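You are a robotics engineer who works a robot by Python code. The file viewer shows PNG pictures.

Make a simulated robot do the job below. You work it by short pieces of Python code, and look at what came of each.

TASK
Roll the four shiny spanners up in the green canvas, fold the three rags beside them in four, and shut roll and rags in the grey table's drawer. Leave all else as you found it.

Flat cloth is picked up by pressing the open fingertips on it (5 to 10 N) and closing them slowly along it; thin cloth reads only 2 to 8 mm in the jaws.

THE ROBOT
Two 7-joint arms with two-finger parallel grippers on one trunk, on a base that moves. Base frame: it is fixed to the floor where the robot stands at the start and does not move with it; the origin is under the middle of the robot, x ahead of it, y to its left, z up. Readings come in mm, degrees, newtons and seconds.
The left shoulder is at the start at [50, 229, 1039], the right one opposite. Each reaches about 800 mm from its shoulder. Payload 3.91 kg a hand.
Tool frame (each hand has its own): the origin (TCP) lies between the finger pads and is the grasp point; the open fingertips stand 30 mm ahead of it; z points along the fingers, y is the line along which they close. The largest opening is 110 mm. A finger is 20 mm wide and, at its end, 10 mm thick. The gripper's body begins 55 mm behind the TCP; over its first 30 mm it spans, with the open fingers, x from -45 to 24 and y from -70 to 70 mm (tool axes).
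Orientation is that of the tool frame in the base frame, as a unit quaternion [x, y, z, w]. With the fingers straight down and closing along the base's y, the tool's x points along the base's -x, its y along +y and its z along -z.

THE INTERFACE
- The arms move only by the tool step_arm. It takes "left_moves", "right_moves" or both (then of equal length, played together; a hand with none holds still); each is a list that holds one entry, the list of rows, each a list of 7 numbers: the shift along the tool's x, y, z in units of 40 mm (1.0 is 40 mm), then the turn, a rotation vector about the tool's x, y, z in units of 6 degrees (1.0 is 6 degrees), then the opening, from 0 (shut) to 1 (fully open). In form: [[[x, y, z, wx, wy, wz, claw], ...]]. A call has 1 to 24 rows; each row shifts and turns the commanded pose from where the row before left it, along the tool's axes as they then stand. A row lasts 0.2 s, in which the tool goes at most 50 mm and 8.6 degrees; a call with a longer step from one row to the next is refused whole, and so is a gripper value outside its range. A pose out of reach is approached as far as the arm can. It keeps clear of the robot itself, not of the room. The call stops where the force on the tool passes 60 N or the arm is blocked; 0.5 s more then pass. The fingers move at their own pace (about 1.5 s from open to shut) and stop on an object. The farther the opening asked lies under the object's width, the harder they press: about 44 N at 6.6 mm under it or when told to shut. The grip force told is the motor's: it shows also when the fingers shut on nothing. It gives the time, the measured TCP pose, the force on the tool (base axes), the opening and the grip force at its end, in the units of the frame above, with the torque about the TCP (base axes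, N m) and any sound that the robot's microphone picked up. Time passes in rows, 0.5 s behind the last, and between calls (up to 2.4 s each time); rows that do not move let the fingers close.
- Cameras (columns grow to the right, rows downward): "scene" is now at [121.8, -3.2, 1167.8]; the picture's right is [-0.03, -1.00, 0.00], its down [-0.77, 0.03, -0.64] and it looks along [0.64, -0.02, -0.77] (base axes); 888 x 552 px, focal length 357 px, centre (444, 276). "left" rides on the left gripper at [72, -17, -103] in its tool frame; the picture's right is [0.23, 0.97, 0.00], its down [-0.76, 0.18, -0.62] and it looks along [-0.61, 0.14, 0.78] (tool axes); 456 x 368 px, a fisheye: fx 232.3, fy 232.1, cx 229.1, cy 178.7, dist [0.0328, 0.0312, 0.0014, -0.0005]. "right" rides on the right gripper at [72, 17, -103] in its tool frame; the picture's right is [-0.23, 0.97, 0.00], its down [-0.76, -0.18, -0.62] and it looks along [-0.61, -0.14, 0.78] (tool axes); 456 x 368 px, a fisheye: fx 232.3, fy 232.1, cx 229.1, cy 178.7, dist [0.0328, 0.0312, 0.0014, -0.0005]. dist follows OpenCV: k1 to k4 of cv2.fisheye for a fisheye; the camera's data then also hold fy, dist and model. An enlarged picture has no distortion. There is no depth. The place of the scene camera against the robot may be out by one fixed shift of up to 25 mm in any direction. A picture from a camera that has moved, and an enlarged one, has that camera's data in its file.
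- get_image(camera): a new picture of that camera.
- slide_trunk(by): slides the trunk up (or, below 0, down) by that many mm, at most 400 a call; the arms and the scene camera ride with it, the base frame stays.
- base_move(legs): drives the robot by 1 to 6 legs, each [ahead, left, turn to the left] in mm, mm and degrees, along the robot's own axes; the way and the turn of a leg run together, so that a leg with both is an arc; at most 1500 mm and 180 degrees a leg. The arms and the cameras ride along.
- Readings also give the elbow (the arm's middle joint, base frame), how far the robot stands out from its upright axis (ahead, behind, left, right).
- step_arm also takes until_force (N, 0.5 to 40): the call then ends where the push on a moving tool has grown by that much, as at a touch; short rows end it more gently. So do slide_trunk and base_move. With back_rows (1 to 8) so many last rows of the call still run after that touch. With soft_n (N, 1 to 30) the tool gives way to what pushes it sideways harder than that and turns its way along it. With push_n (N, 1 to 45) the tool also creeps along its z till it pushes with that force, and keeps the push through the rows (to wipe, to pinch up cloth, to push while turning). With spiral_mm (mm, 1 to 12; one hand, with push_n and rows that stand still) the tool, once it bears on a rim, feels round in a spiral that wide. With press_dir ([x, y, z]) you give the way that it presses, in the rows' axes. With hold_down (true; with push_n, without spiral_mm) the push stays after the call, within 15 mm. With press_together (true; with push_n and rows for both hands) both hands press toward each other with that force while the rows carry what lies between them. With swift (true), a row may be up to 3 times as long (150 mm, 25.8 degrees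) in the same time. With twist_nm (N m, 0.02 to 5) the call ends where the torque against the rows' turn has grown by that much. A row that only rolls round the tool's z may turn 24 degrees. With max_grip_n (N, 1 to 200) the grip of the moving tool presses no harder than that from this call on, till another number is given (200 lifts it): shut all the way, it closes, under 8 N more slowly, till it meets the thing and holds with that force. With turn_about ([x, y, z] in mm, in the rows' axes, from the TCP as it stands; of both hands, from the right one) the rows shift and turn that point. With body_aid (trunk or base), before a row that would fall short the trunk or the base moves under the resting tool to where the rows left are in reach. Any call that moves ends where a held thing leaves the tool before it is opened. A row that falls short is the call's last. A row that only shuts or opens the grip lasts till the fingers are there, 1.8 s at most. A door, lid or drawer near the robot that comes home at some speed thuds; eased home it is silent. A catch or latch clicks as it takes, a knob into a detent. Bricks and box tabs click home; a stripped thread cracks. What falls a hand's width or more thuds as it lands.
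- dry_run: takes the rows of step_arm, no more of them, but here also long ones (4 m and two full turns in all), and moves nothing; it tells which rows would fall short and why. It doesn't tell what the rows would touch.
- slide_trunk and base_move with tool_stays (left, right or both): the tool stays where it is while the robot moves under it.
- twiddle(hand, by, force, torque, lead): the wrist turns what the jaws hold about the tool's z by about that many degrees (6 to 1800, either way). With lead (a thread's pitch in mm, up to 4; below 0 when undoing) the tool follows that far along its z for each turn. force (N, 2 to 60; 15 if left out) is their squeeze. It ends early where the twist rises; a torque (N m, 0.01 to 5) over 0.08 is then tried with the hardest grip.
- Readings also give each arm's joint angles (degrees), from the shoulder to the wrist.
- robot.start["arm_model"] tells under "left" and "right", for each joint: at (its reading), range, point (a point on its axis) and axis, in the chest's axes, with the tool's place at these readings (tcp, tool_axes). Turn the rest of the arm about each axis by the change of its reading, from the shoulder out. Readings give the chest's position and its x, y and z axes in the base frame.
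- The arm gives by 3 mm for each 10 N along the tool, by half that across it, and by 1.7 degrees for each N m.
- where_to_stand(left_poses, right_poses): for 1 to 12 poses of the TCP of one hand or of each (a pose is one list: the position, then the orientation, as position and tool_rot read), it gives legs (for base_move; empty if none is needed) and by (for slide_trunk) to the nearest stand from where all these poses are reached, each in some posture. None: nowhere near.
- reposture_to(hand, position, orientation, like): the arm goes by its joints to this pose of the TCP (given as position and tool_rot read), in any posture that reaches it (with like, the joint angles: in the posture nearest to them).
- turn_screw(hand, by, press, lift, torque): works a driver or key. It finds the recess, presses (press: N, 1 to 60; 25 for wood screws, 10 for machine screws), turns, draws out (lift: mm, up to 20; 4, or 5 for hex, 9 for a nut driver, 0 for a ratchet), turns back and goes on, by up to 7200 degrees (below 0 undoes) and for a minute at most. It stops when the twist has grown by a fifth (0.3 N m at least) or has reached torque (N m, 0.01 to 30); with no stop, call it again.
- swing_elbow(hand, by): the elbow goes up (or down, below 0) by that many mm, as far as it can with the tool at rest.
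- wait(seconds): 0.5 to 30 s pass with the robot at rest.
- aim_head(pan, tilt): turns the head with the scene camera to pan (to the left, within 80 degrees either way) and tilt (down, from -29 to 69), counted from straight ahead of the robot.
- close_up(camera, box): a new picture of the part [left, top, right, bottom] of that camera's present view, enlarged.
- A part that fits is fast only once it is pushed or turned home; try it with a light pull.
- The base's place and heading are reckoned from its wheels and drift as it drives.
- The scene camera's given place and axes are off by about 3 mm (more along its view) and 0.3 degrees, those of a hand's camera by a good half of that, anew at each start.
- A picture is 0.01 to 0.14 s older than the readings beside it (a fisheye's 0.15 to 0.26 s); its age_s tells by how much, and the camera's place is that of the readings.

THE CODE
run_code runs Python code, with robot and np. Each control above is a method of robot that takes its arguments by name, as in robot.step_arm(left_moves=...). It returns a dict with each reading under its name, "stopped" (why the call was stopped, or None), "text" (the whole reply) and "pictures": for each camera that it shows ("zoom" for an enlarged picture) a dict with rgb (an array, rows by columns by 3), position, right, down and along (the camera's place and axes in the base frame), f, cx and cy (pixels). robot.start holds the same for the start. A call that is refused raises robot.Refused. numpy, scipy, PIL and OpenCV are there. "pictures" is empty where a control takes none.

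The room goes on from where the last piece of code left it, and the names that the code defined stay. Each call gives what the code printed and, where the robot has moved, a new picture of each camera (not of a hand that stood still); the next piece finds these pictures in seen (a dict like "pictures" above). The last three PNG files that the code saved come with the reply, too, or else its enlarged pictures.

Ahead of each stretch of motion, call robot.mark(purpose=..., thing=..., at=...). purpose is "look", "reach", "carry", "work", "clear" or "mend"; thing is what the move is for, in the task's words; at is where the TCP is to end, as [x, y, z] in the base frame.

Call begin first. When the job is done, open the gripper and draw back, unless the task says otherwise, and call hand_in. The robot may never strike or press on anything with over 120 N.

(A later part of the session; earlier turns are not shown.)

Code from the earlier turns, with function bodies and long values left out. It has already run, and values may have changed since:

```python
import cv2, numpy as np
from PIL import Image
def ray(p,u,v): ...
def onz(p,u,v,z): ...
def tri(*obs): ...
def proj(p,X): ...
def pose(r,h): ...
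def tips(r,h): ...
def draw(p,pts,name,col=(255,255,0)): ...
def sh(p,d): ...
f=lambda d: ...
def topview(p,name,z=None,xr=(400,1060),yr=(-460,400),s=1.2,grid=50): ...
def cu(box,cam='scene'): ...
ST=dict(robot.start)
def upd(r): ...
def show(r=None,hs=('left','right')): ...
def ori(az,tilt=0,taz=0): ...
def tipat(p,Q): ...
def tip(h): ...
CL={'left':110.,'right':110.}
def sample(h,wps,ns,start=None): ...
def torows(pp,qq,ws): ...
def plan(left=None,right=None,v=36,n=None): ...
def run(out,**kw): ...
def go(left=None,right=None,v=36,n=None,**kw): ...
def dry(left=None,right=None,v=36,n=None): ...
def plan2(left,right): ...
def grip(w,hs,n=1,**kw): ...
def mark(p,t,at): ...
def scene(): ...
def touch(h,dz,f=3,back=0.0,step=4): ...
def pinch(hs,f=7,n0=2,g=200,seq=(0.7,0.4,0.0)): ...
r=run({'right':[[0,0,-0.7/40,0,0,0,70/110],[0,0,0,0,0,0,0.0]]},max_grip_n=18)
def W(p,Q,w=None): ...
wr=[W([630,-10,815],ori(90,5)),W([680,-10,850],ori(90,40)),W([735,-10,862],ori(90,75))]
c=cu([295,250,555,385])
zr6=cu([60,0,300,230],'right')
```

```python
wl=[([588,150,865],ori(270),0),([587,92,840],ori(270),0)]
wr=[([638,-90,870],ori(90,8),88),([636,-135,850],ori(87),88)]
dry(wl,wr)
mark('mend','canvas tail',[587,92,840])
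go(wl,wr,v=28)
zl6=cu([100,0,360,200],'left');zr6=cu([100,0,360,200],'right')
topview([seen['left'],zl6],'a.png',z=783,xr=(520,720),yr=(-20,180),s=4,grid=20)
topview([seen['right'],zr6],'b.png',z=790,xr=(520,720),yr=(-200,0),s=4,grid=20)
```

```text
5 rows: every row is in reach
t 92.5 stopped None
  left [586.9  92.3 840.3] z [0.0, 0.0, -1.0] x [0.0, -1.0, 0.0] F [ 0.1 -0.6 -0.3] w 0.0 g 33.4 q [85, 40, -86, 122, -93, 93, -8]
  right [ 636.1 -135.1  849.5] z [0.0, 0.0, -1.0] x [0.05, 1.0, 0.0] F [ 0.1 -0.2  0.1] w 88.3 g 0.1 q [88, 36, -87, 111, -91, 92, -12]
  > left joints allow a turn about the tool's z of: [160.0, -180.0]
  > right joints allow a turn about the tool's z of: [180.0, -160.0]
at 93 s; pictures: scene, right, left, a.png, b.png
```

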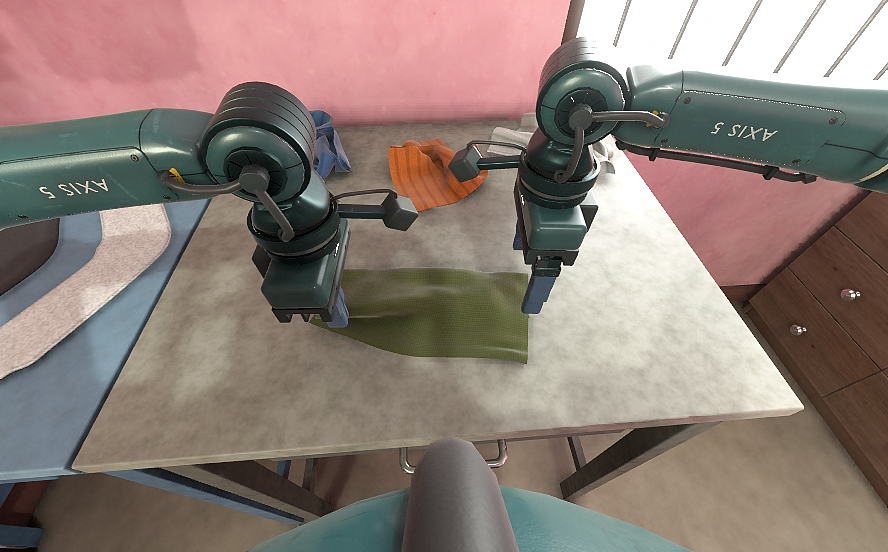

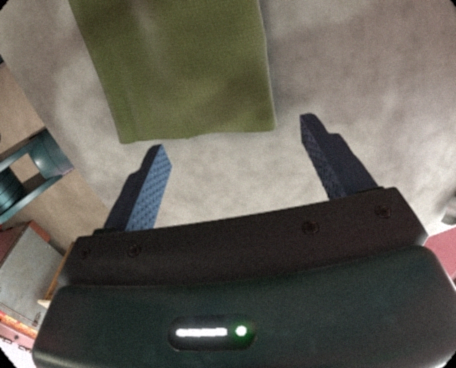

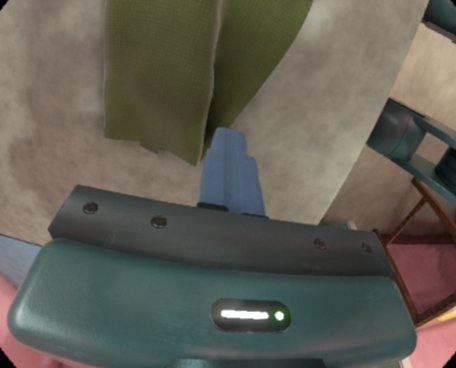

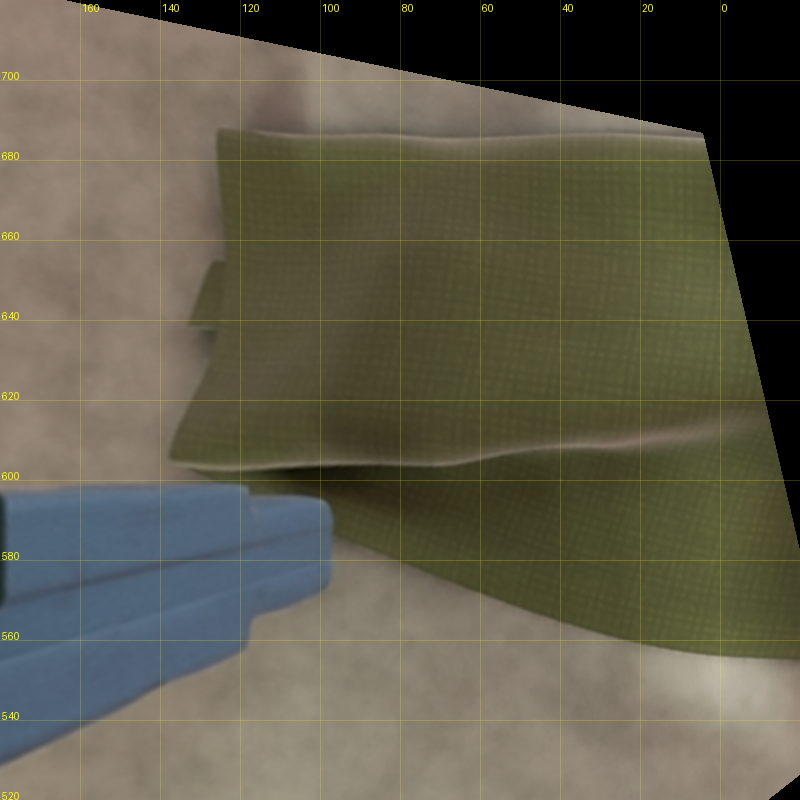

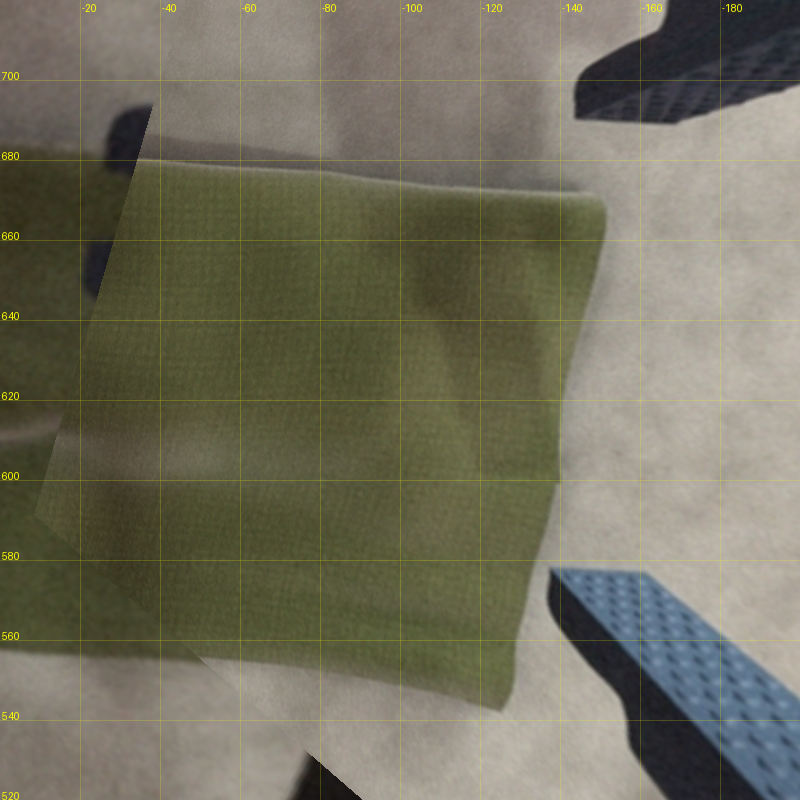

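```python
mark('mend','canvas tail',[556,84,810])
go(left=[([591,84,812],ori(270),0)],v=10)
def drag(h,d,f=4,n=5,n0=2):
    P,Q=pose(ST,h);s=Q.inv().apply(np.array(d,float))/n/40
    rows=[[0,0,0,0,0,0,CL[h]/110]]*n0+[[*s,0,0,0,CL[h]/110]]*n
    r=run({h:[[float(a) for a in x] for x in rows]},push_n=f);show(r,[h]);return r
drag('left',[-36,0,0],f=4)
c=cu([295,250,555,385])
```

```text
t 93.5 stopped None
  left [591.3  84.3 811.7] z [-0.0, 0.0, -1.0] x [-0.0, -1.0, -0.0] F [ 0.  -0.4 -0.2] w 0.0 g 34.0 q [82, 38, -88, 120, -97, 90, -8]
  > left joints allow a turn about the tool's z of: [160.0, -180.0]
t 95.3 stopped None
  left [555.5  83.5 810.4] z [0.0, -0.0, -1.0] x [0.0, -1.0, 0.0] F [ 1.3 -0.5  5.2] w 0.0 g 33.6 q [81, 39, -89, 127, -98, 91, -2]
  > left joints allow a turn about the tool's z of: [170.0, -180.0]
at 95 s; pictures: scene, left, 125_zoom.png
```

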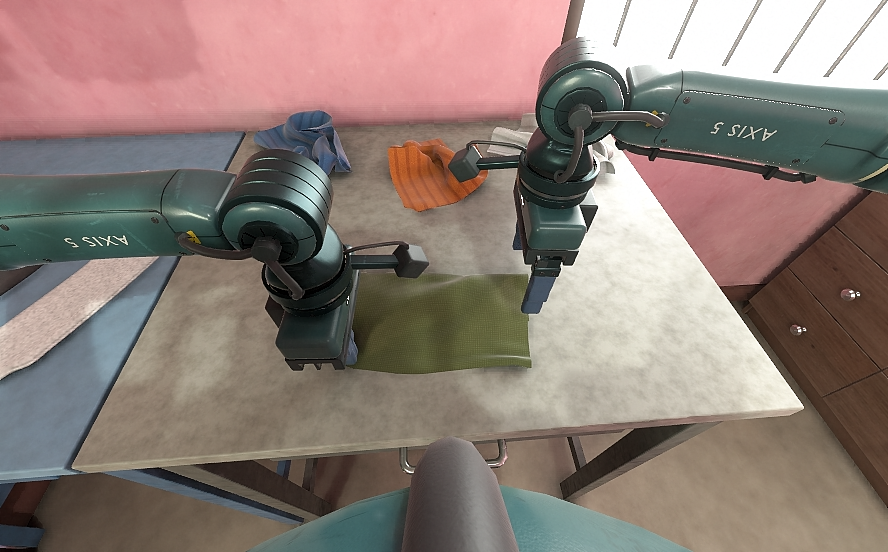

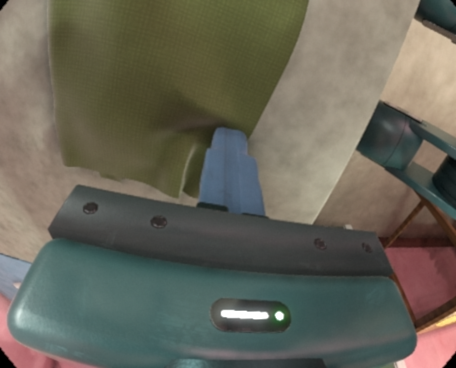

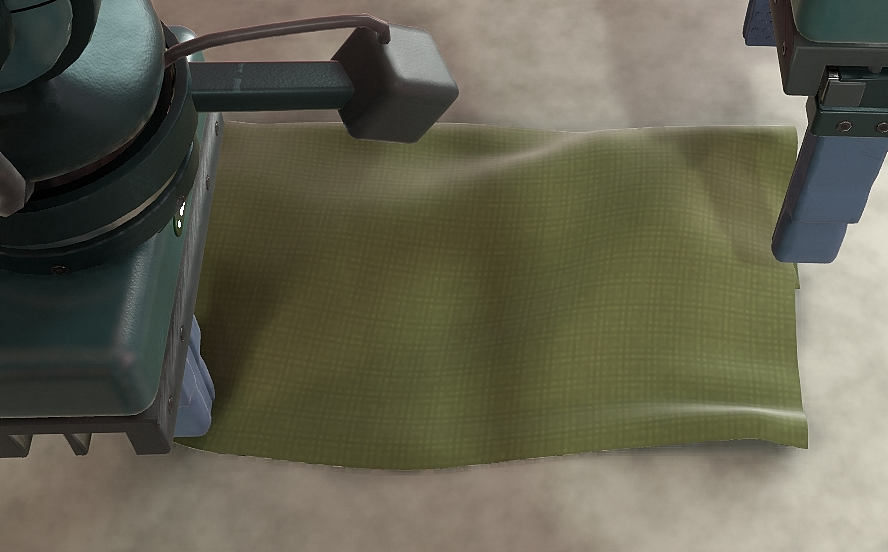

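```python
mark('reach','canvas roll, left end',[636,115,845])
go(left=[([556,88,835],ori(270),0),([600,108,850],ori(270),92),([636,115,845],ori(270),92)],v=16)
zl6=cu([100,0,360,200],'left');zr6=cu([100,0,360,200],'right')
topview([zl6],'a.png',z=785,xr=(520,720),yr=(-20,180),s=4,grid=20)
topview([zr6],'b.png',z=788,xr=(520,720),yr=(-200,0),s=4,grid=20)
c=cu([295,250,555,385]);Image.fromarray(c['rgb']).save('c.png')
```

```text
t 97.7 stopped None
  left [635.9 114.7 842.6] z [-0.0, -0.0, -1.0] x [0.0, -1.0, 0.0] F [-0.2 -0.4  0. ] w 92.1 g 0.1 q [85, 41, -85, 112, -93, 93, -19]
  > left joints allow a turn about the tool's z of: [150.0, -190.0]
at 98 s; pictures: scene, left, a.png, b.png, c.png
```

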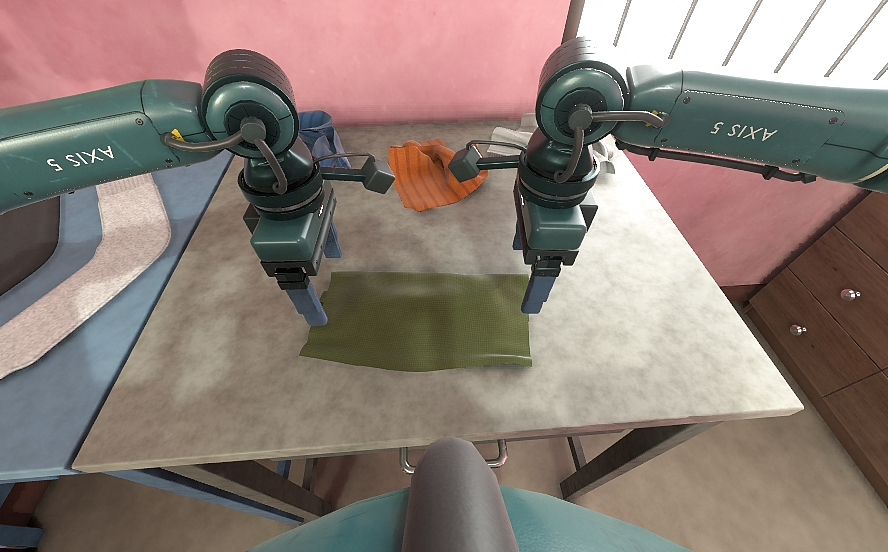

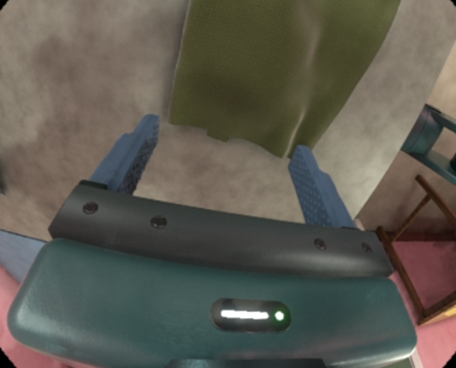

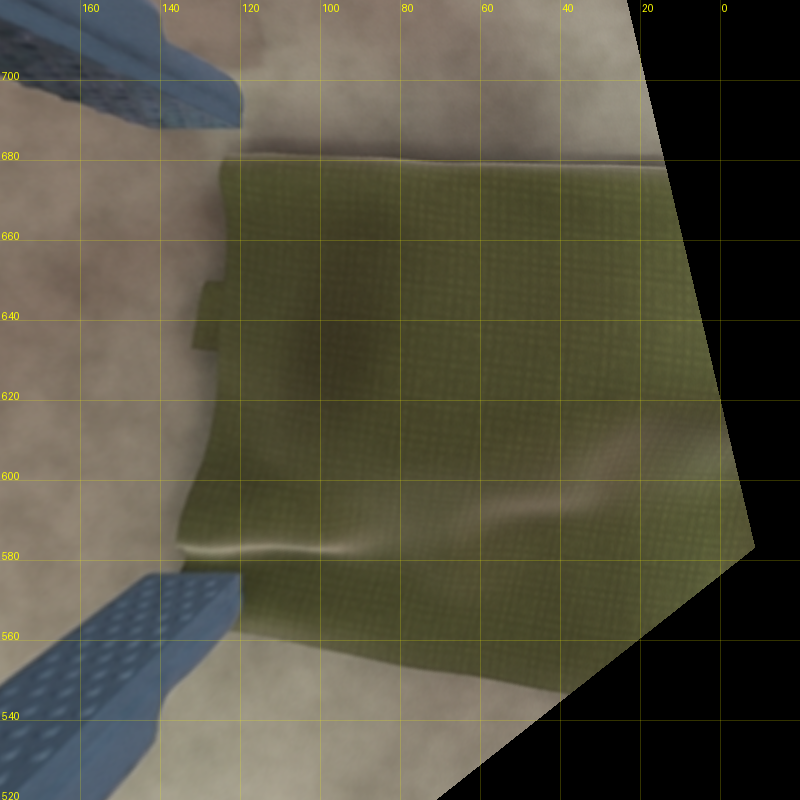

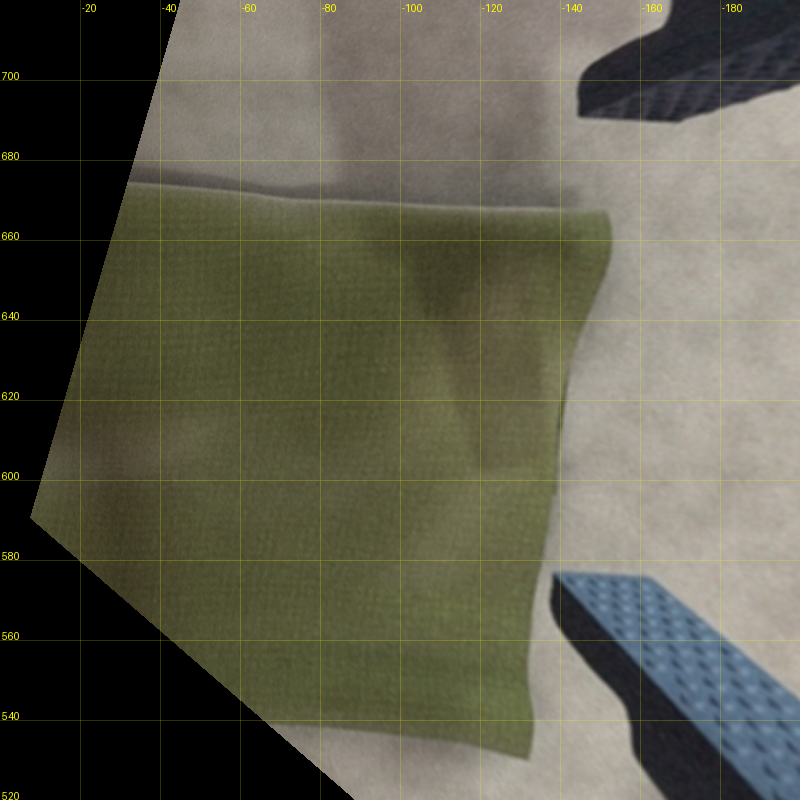

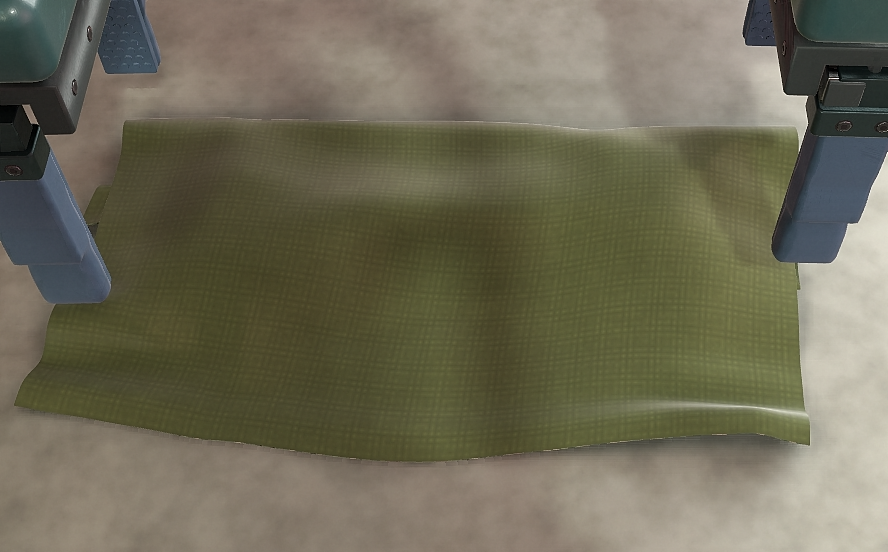

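```python
mark('reach','canvas roll ends',[645,110,810])
go([([645,110,816],ori(268),92)],[([633,-130,818],ori(88),88)],v=10)
touch('left',10,f=3,step=2.5);touch('right',10,f=3,step=2.5)
mark('work','canvas roll ends',[645,110,810])
grip(0,['left','right'],max_grip_n=200)
c=cu([295,250,555,385]);a=cu([130,40,330,200],'left');b=cu([130,40,330,200],'right')
```

```text
t 98.9 stopped None
  left [644.4 110.8 816.3] z [0.0, -0.0, -1.0] x [-0.03, -1.0, -0.0] F [-0.2 -0.1  0.1] w 92.1 g 0.0 q [82, 40, -86, 110, -96, 91, -21]
  right [ 632.6 -130.   818.7] z [-0.0, 0.0, -1.0] x [0.03, 1.0, 0.0] F [ 0.  -0.1  0. ] w 88.3 g 0.0 q [85, 35, -90, 111, -95, 89, -12]
  > left joints allow a turn about the tool's z of: [150.0, -190.0]
  > right joints allow a turn about the tool's z of: [180.0, -160.0]
t 100.3 stopped stopped in row 4 (left hand): the force on the tool changed by as much as was asked; the commanded pose now lies on the row's line, as far along as the tool got
  left [644.8 110.6 810.9] z [0.0, -0.0, -1.0] x [-0.03, -1.0, -0.0] F [-0.1 -0.5  0.9] w 92.1 g 0.1 q [82, 39, -87, 110, -97, 90, -21]
  > left joints allow a turn about the tool's z of: [150.0, -190.0]
  > stopped in row 4 (left hand): the force on the tool changed by as much as was asked; the commanded pose now lies on the row's line, as far along as the tool got
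t 101.7 stopped stopped in row 4 (right hand): the force on the tool changed by as much as was asked; the commanded pose now lies on the row's line, as far along as the tool got
  right [ 632.9 -130.7  812.2] z [-0.0, 0.0, -1.0] x [0.03, 1.0, 0.0] F [ 0.3 -0.1  0.9] w 88.3 g 0.0 q [84, 35, -90, 111, -95, 89, -12]
  > right joints allow a turn about the tool's z of: [180.0, -160.0]
  > stopped in row 4 (right hand): the force on the tool changed by as much as was asked; the commanded pose now lies on the row's line, as far along as the tool got
t 106.8 stopped None
  left [645.  111.9 812. ] z [-0.0, 0.0, -1.0] x [-0.03, -1.0, -0.0] F [-0.7  3.1  3.2] w 4.0 g 15.4 q [82, 40, -87, 110, -97, 91, -22]
  right [ 632.  -131.8  813.8] z [-0.0, -0.0, -1.0] x [0.03, 1.0, -0.0] F [-0.9 -2.7  3.2] w 7.1 g 18.8 q [84, 36, -90, 111, -95, 89, -13]
  > left joints allow a turn about the tool's z of: [150.0, -190.0]
  > right joints allow a turn about the tool's z of: [180.0, -160.0]
at 107 s; pictures: scene, right, left, 136_zoom.png, 137_zoom.png, 138_zoom.png
```

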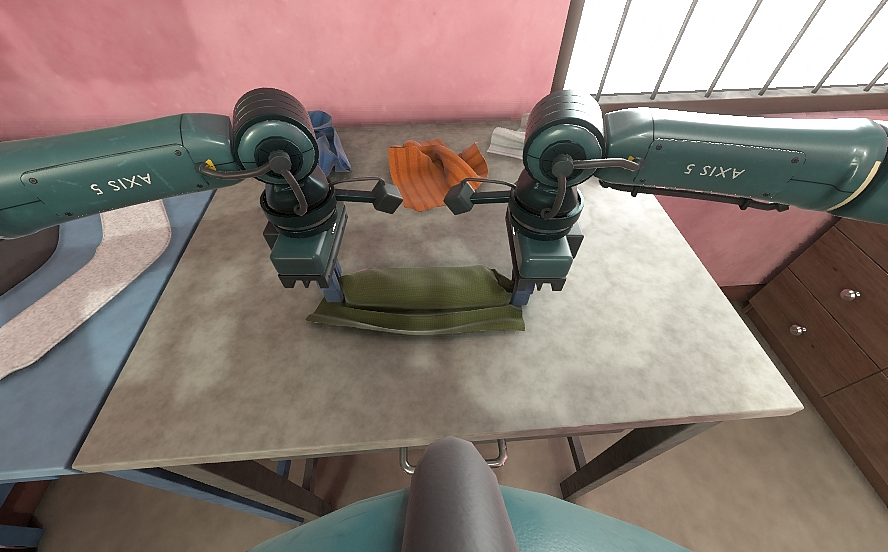

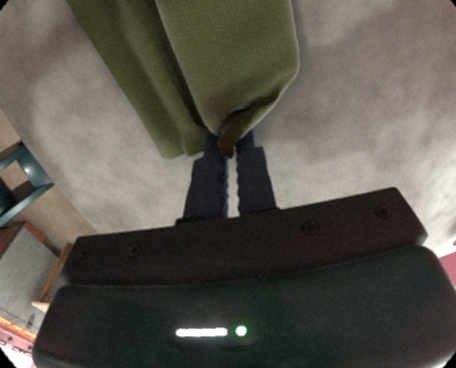

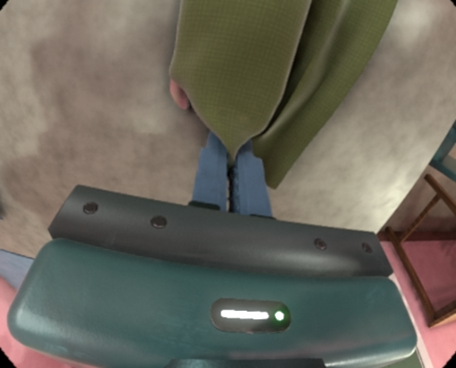

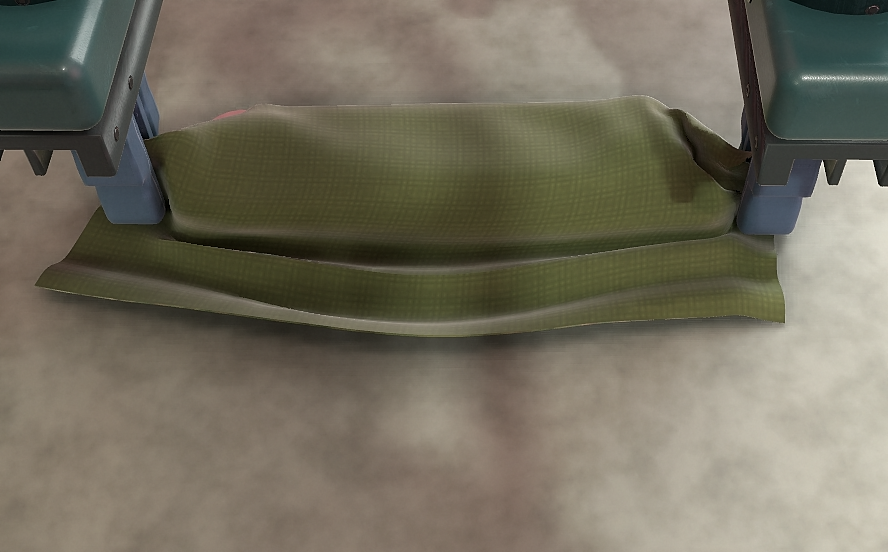

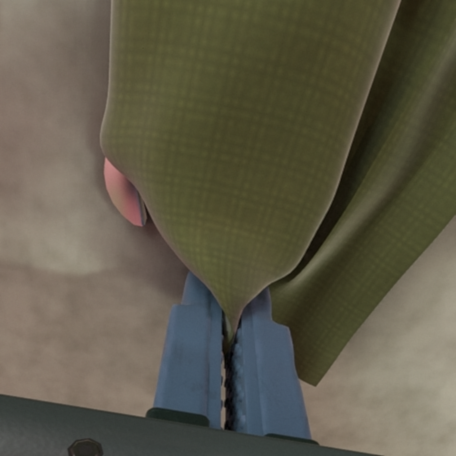

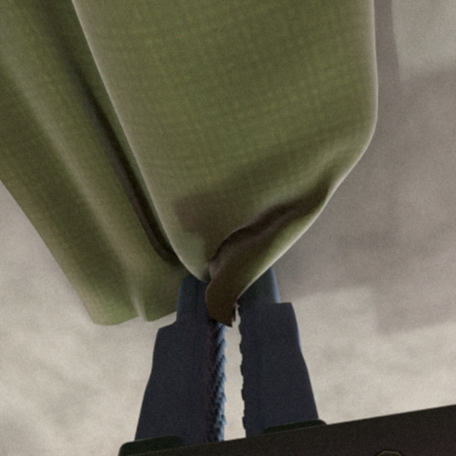

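```python
def both(x,h,t,w=0,yl=111.5,yr=-131.5,dx=-12):
    return W([x,yl,781+h],ori(268,t),w),W([x+dx,yr,783+h],ori(88,t),w)
ps=[both(648,20,3),both(665,52,30)]
mark('work','canvas roll',ps[-1][0][0])
go([p[0] for p in ps],[p[1] for p in ps],v=10)
c=cu([295,200,555,345]);a=cu([130,20,330,200],'left');b=cu([130,20,330,200],'right')
```

```text
t 108.4 stopped None
  left [649.4 110.2 858. ] z [0.5, -0.0, -0.87] x [-0.04, -1.0, -0.02] F [ 0.1 -0.9 -2.2] w 3.4 g 13.8 q [85, 44, -88, 130, -124, 89, -7]
  right [ 638.5 -130.5  859.4] z [0.5, 0.0, -0.87] x [0.04, 1.0, 0.02] F [-0.7  0.2 -2.2] w 3.1 g 44.1 q [89, 39, -92, 130, -122, 90, 4]
  > left joints allow a turn about the tool's z of: [190.0, -200.0]
  > right joints allow a turn about the tool's z of: [190.0, -200.0]
at 109 s; pictures: scene, right, left, 141_zoom.png, 142_zoom.png, 143_zoom.png
```

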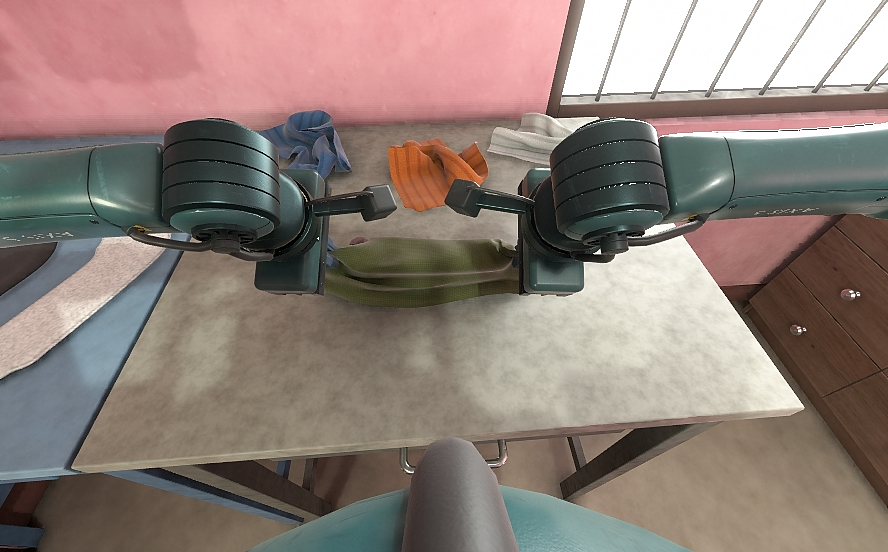

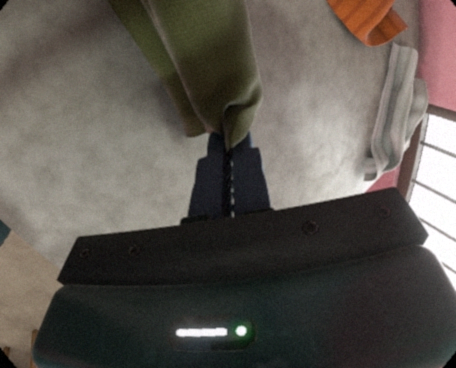

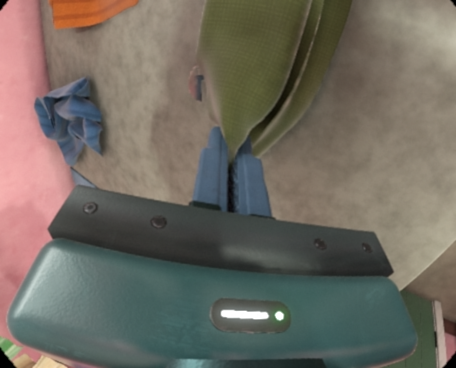

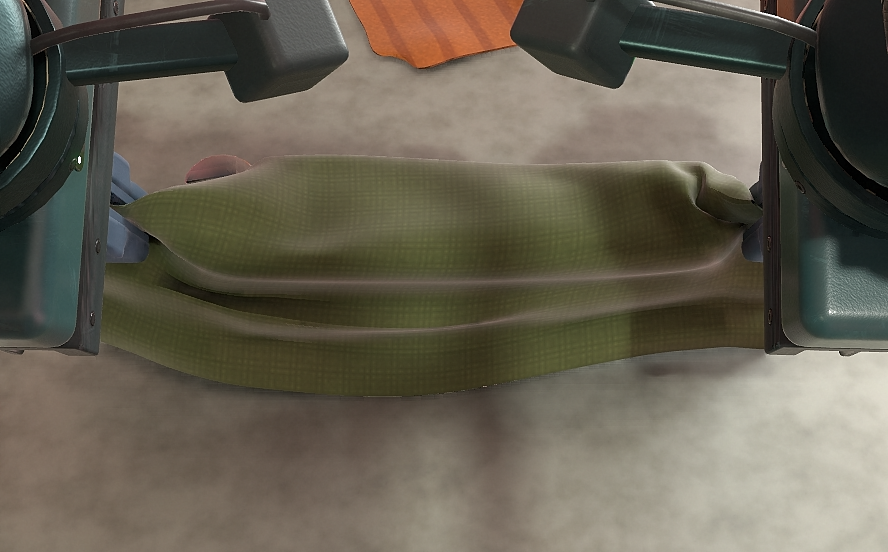

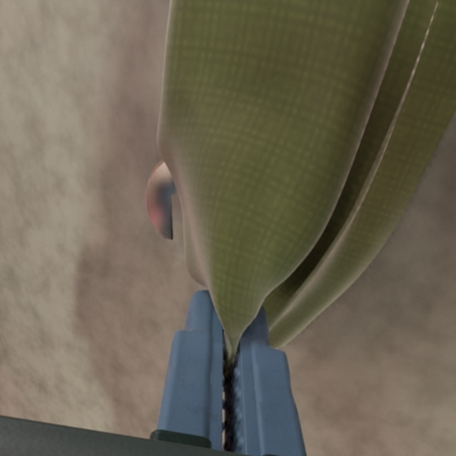

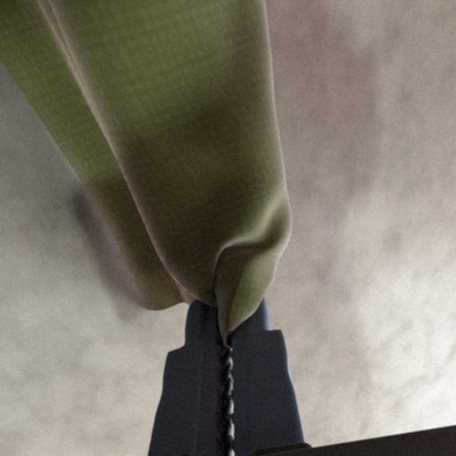

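```python
ps=[both(700,66,52),both(735,72,75)]
dry([p[0] for p in ps],[p[1] for p in ps],v=14)
mark('work','canvas roll',ps[-1][0][0])
go([p[0] for p in ps],[p[1] for p in ps],v=14)
c=cu([295,150,555,295]);a=cu([100,20,360,200],'left');b=cu([100,20,360,200],'right')
```

```text
6 rows: left hand would fall short: row 6 (row 6: joint 3, 5 at its end (1 is at the shoulder); short by 6.0 mm and 7.0 degrees; another posture of the arm reaches the last pose; with body_aid the robot looks for a place from which the rows are in reach)
t 110.6 stopped None
  left [700.5 110.8 862.8] z [0.93, 0.01, -0.37] x [-0.0, -1.0, -0.03] F [ 1.3 -1.2 -1.9] w 3.4 g 13.1 q [120, 18, -147, 132, -164, 80, 51]
  right [ 694.3 -131.   863.2] z [0.97, 0.0, -0.26] x [0.01, 1.0, 0.03] F [-1.4  0.2 -2.3] w 2.8 g 44.0 q [118, 8, -147, 130, -164, 90, 61]
  > left hand out of reach, approached as far as the arm can: row 6 (row 6: joint 3, 5 at its end (1 is at the shoulder); short by 6.0 mm and 7.0 degrees)
  > left joints allow a turn about the tool's z of: [220.0, -120.0]
  > right joints allow a turn about the tool's z of: [110.0, -230.0]
at 111 s; pictures: scene, right, left, 147_zoom.png, 148_zoom.png, 149_zoom.png
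```

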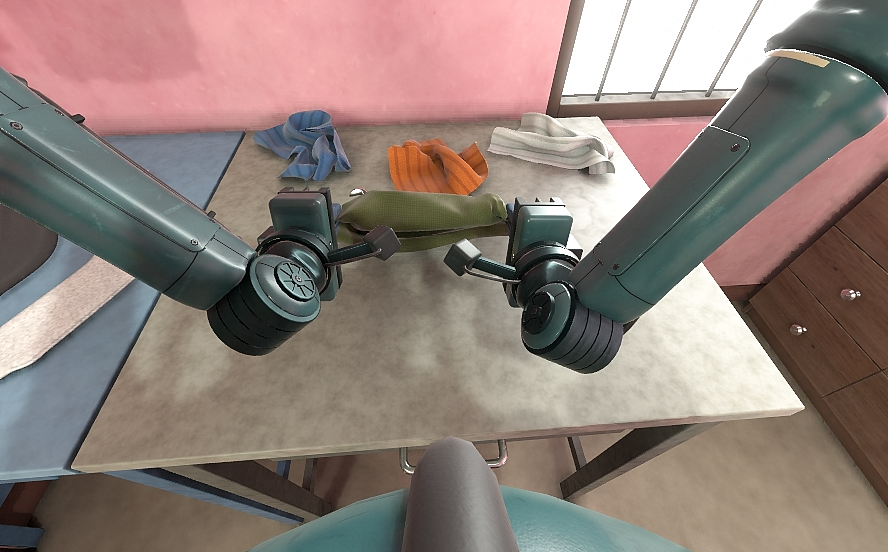

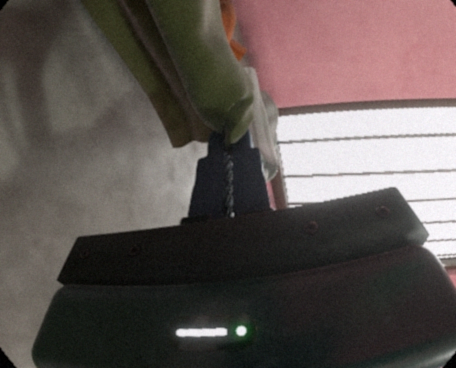

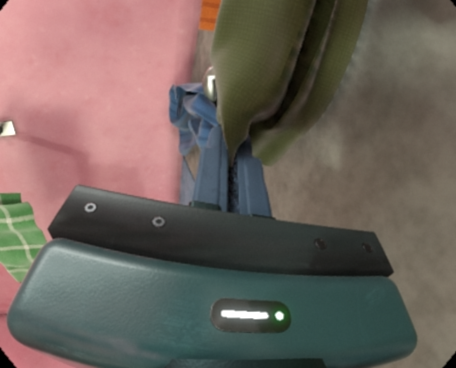

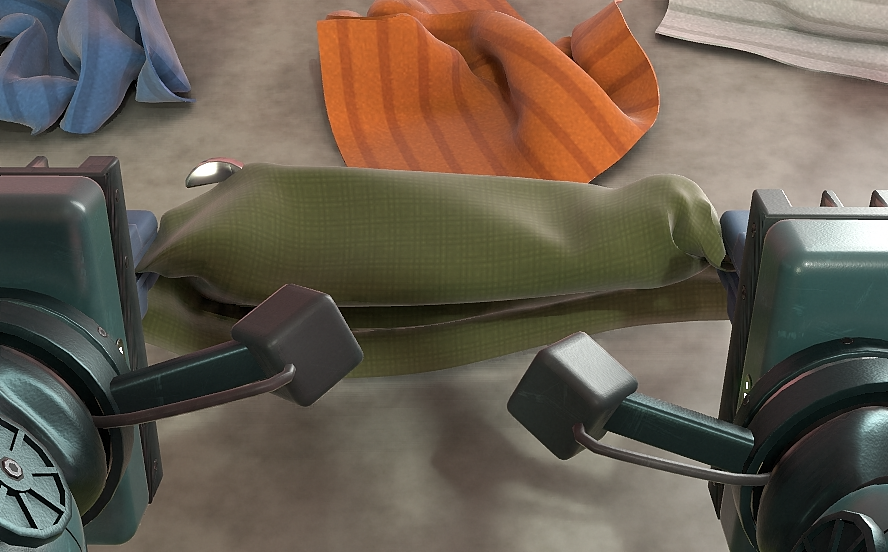

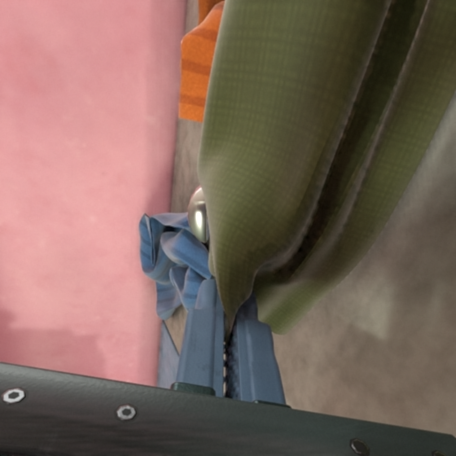

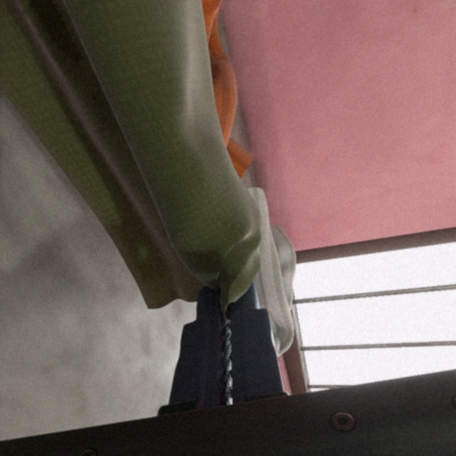

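```python
def curve_tri(pa,ptsa,pb,ptsb):
    "for each pixel in a, closest approach with polyline in b"
    ptsb=np.array(ptsb,float);dense=np.concatenate([np.linspace(ptsb[i],ptsb[i+1],40) for i in range(len(ptsb)-1)])
    res=[]
    for uv in ptsa:
        best=min((tri((pa,*uv),(pb,*q)) for q in dense),key=lambda t:t[1][0]);res.append(best);print(uv,best)
    return res
Lc=seen['left'];Rc=seen['right']
curve_tri(c,[(700,321),(620,330),(500,355)],Rc,[(173,147),(160,110),(140,80),(110,40),(82,0)])
curve_tri(c,[(170,352),(365,377)],Lc,[(269,165),(300,132),(330,100),(352,55),(367,5)])
print(tip('left'),tip('right'))
```

```text
(700, 321) (array([ 687.8, -105.7,  839.6]), [0.0, 0.0])
(620, 330) (array([675.8, -73.7, 847.7]), [0.0, 0.0])
(500, 355) (array([684.8, -29.9, 827. ]), [0.0, 0.0])
(170, 352) (array([780.7, 128.9, 736.3]), [0.1, 0.1])
(365, 377) (array([737.4,  29.9, 761.1]), [0.1, 0.1])
[728.4 111.  851.7] [ 723.3 -130.9  855.4]
at 111 s; pictures: none, as the robot has not moved
```

```python
def ony(p,u,v,y):
    o,d=ray(p,u,v);return o+d*(y-o[1])/d[1]
def onx(p,u,v,x):
    o,d=ray(p,u,v);return o+d*(x-o[0])/d[0]
for y in(-126,-132,-138):print('R corner',ony(Rc,173,147,y))
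for y in(120,128,136):print('L corner',ony(Lc,269,165,y))
for z in(790,800,810,820):print(z,'mid',onz(c,365,377,z),onz(Lc,367,5,z),'right',onz(c,700,321,z),'shadow',)
```

```text
R corner [ 714.8 -126.   817.9]
R corner [ 725.1 -132.   809.7]
R corner [ 735.4 -138.   801.6]
L corner [709.9 120.  827.2]
L corner [719.6 128.  818.8]
L corner [729.3 136.  810.3]
790 mid [710.   26.1 790. ] [715.1   5.7 790. ] right [ 738.7 -118.5  790. ] shadow
800 mid [700.5  24.8 800. ] [706.7   8.3 800. ] right [ 728.5 -115.9  800. ] shadow
810 mid [691.   23.5 810. ] [698.2  10.8 810. ] right [ 718.2 -113.3  810. ] shadow
820 mid [681.5  22.2 820. ] [689.7  13.4 820. ] right [ 707.9 -110.7  820. ] shadow
at 111 s; pictures: none, as the robot has not moved
```

```python
def safe(left=None,right=None,v=36,n=None,**kw):
    out=plan(left,right,v,n);N=len(next(iter(out.values())))
    o2=out if N<=24 else plan2(left,right)
    t=robot.dry_run(**{h+'_moves':[rows] for h,rows in o2.items()})['text']
    if 'every row is in reach' not in t:
        print('NOT RUN',N,t);return None
    r=run(out,**kw);show(r,[h for h,w in(('left',left),('right',right)) if w]);return r
ps=[both(718,50,66,dx=-8),both(700,38,60,dx=-8),both(668,29,48,dx=-8)]
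mark('work','canvas roll onto its tail',ps[-1][0][0])
safe([p[0] for p in ps],[p[1] for p in ps],v=10)
c=cu([295,200,555,345]);a=cu([100,20,360,200],'left');b=cu([100,20,360,200],'right')
```

```text
t 113.2 stopped None
  left [645.1 111.7 830.2] z [0.75, 0.0, -0.67] x [-0.02, -1.0, -0.03] F [ 0.3 -1.4 -1.6] w 3.4 g 13.5 q [117, 28, -137, 137, -148, 72, 36]
  right [ 637.2 -131.3  831.7] z [0.74, 0.0, -0.67] x [0.02, 1.0, 0.03] F [-0.9  0.7 -1.9] w 2.8 g 43.9 q [118, 20, -136, 136, -144, 73, 45]
  > left joints allow a turn about the tool's z of: [220.0, -190.0]
  > right joints allow a turn about the tool's z of: [180.0, -230.0]
at 113 s; pictures: scene, right, left, 153_zoom.png, 154_zoom.png, 155_zoom.png
```

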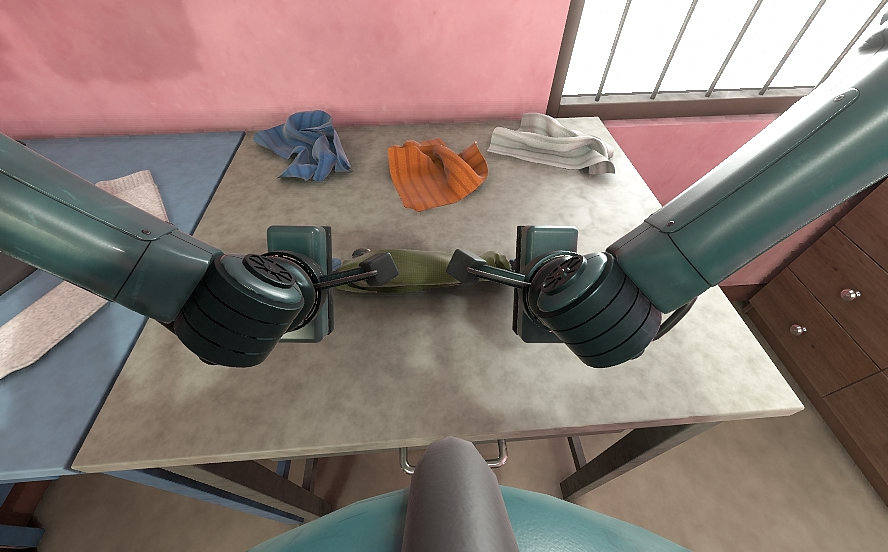

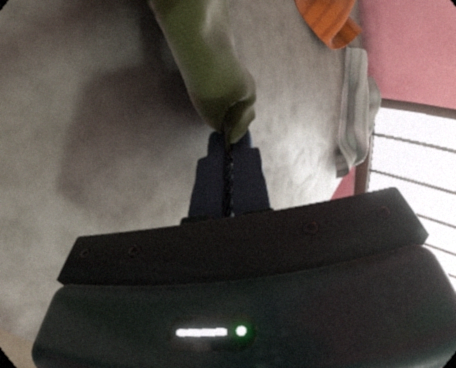

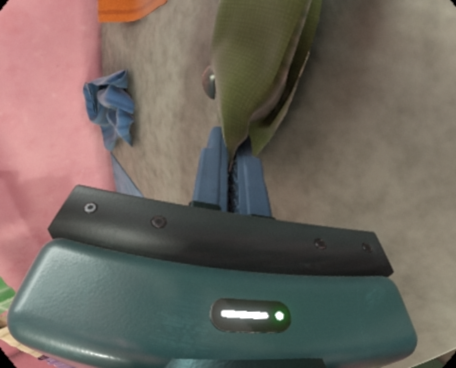

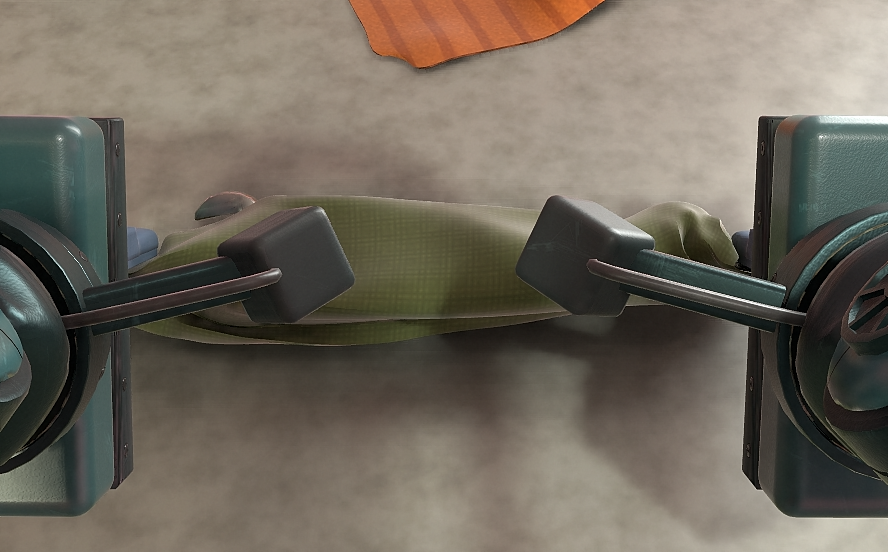

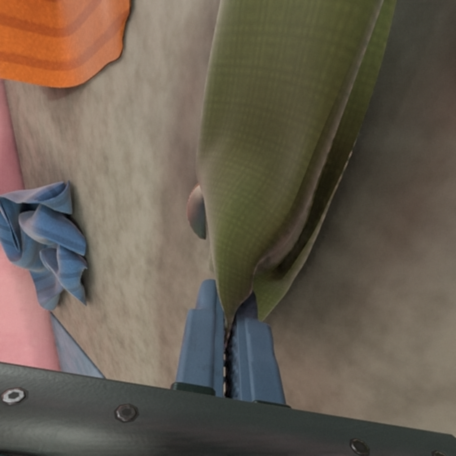

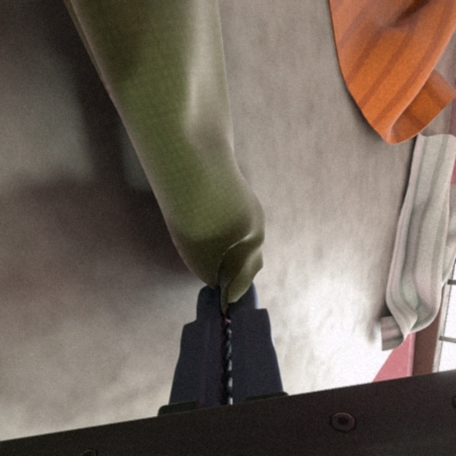

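```python
ps=[both(645,21,38,dx=-8),both(612,15,25,dx=-6)]
mark('work','canvas roll onto its tail',ps[-1][0][0])
safe([p[0] for p in ps],[p[1] for p in ps],v=10)
c=cu([295,240,555,385]);a=cu([100,20,360,200],'left');b=cu([100,20,360,200],'right')
```

```text
t 114.7 stopped None
  left [599.3 111.5 824. ] z [0.42, -0.0, -0.91] x [-0.03, -1.0, -0.01] F [ 0.6 -0.8  0.2] w 3.4 g 13.3 q [114, 37, -125, 136, -118, 67, 13]
  right [ 594.1 -131.6  825.3] z [0.42, 0.0, -0.91] x [0.04, 1.0, 0.02] F [-0.4 -0.3 -1.5] w 2.8 g 43.9 q [120, 27, -129, 135, -114, 62, 25]
  > left joints allow a turn about the tool's z of: [200.0, -170.0]
  > right joints allow a turn about the tool's z of: [180.0, -210.0]
at 115 s; pictures: scene, right, left, 159_zoom.png, 160_zoom.png, 161_zoom.png
```

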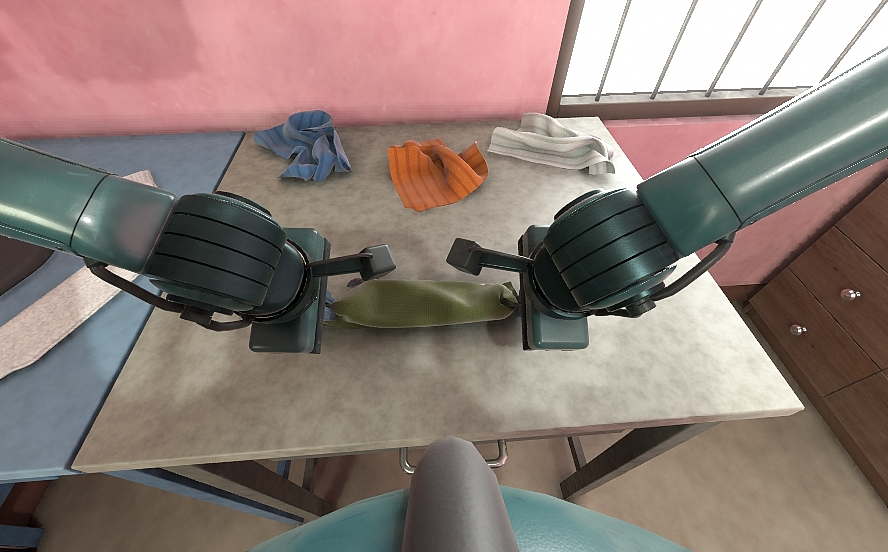

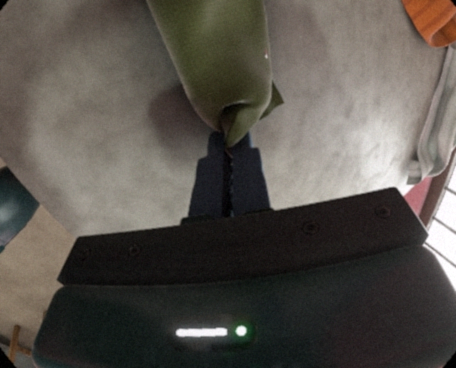

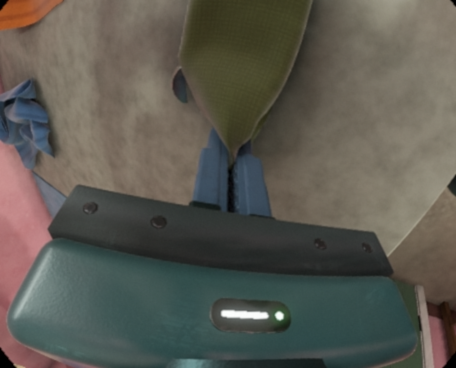

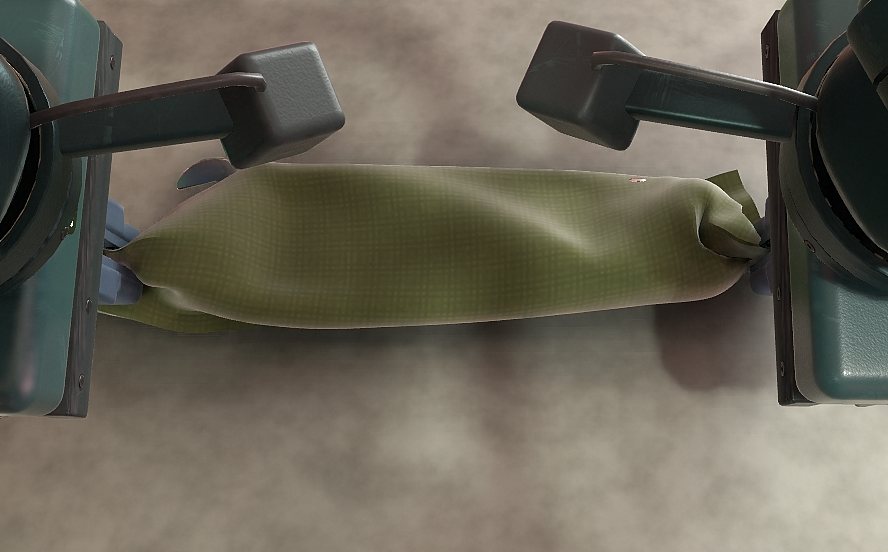

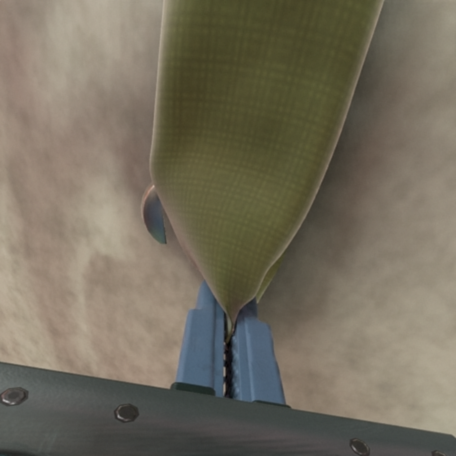

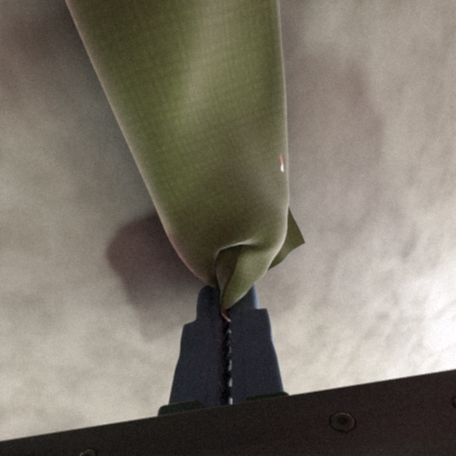

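```python
def both2(x,hl,hr,t,dx=0):
    return W([x,111.5,781+hl],ori(268+min(2,abs(612-x)/30),t),0),W([x+dx,-131.5,783+hr],ori(88+min(2,abs(612-x)/30),t),0)
ps=[both2(570,14,10,14,-2),both2(525,12,7,3,4)]
mark('carry','canvas roll',ps[-1][0][0])
safe([p[0] for p in ps],[p[1] for p in ps],v=12)
c=cu([275,300,575,460]);a=cu([100,20,360,200],'left');b=cu([100,20,360,200],'right')
```

```text
t 116.9 stopped None
  left [523.9 111.  823.6] z [0.05, 0.0, -1.0] x [0.0, -1.0, -0.0] F [ 0.9 -0.7  0.5] w 3.4 g 13.0 q [114, 39, -121, 138, -90, 67, 4]
  right [ 527.  -131.4  820.3] z [0.06, -0.0, -1.0] x [-0.0, 1.0, -0.0] F [0.6 0.  0.5] w 2.8 g 43.6 q [119, 29, -125, 135, -88, 59, 8]
  > left joints allow a turn about the tool's z of: [170.0, -160.0]
  > right joints allow a turn about the tool's z of: [160.0, -180.0]
at 117 s; pictures: scene, right, left, 165_zoom.png, 166_zoom.png, 167_zoom.png
```

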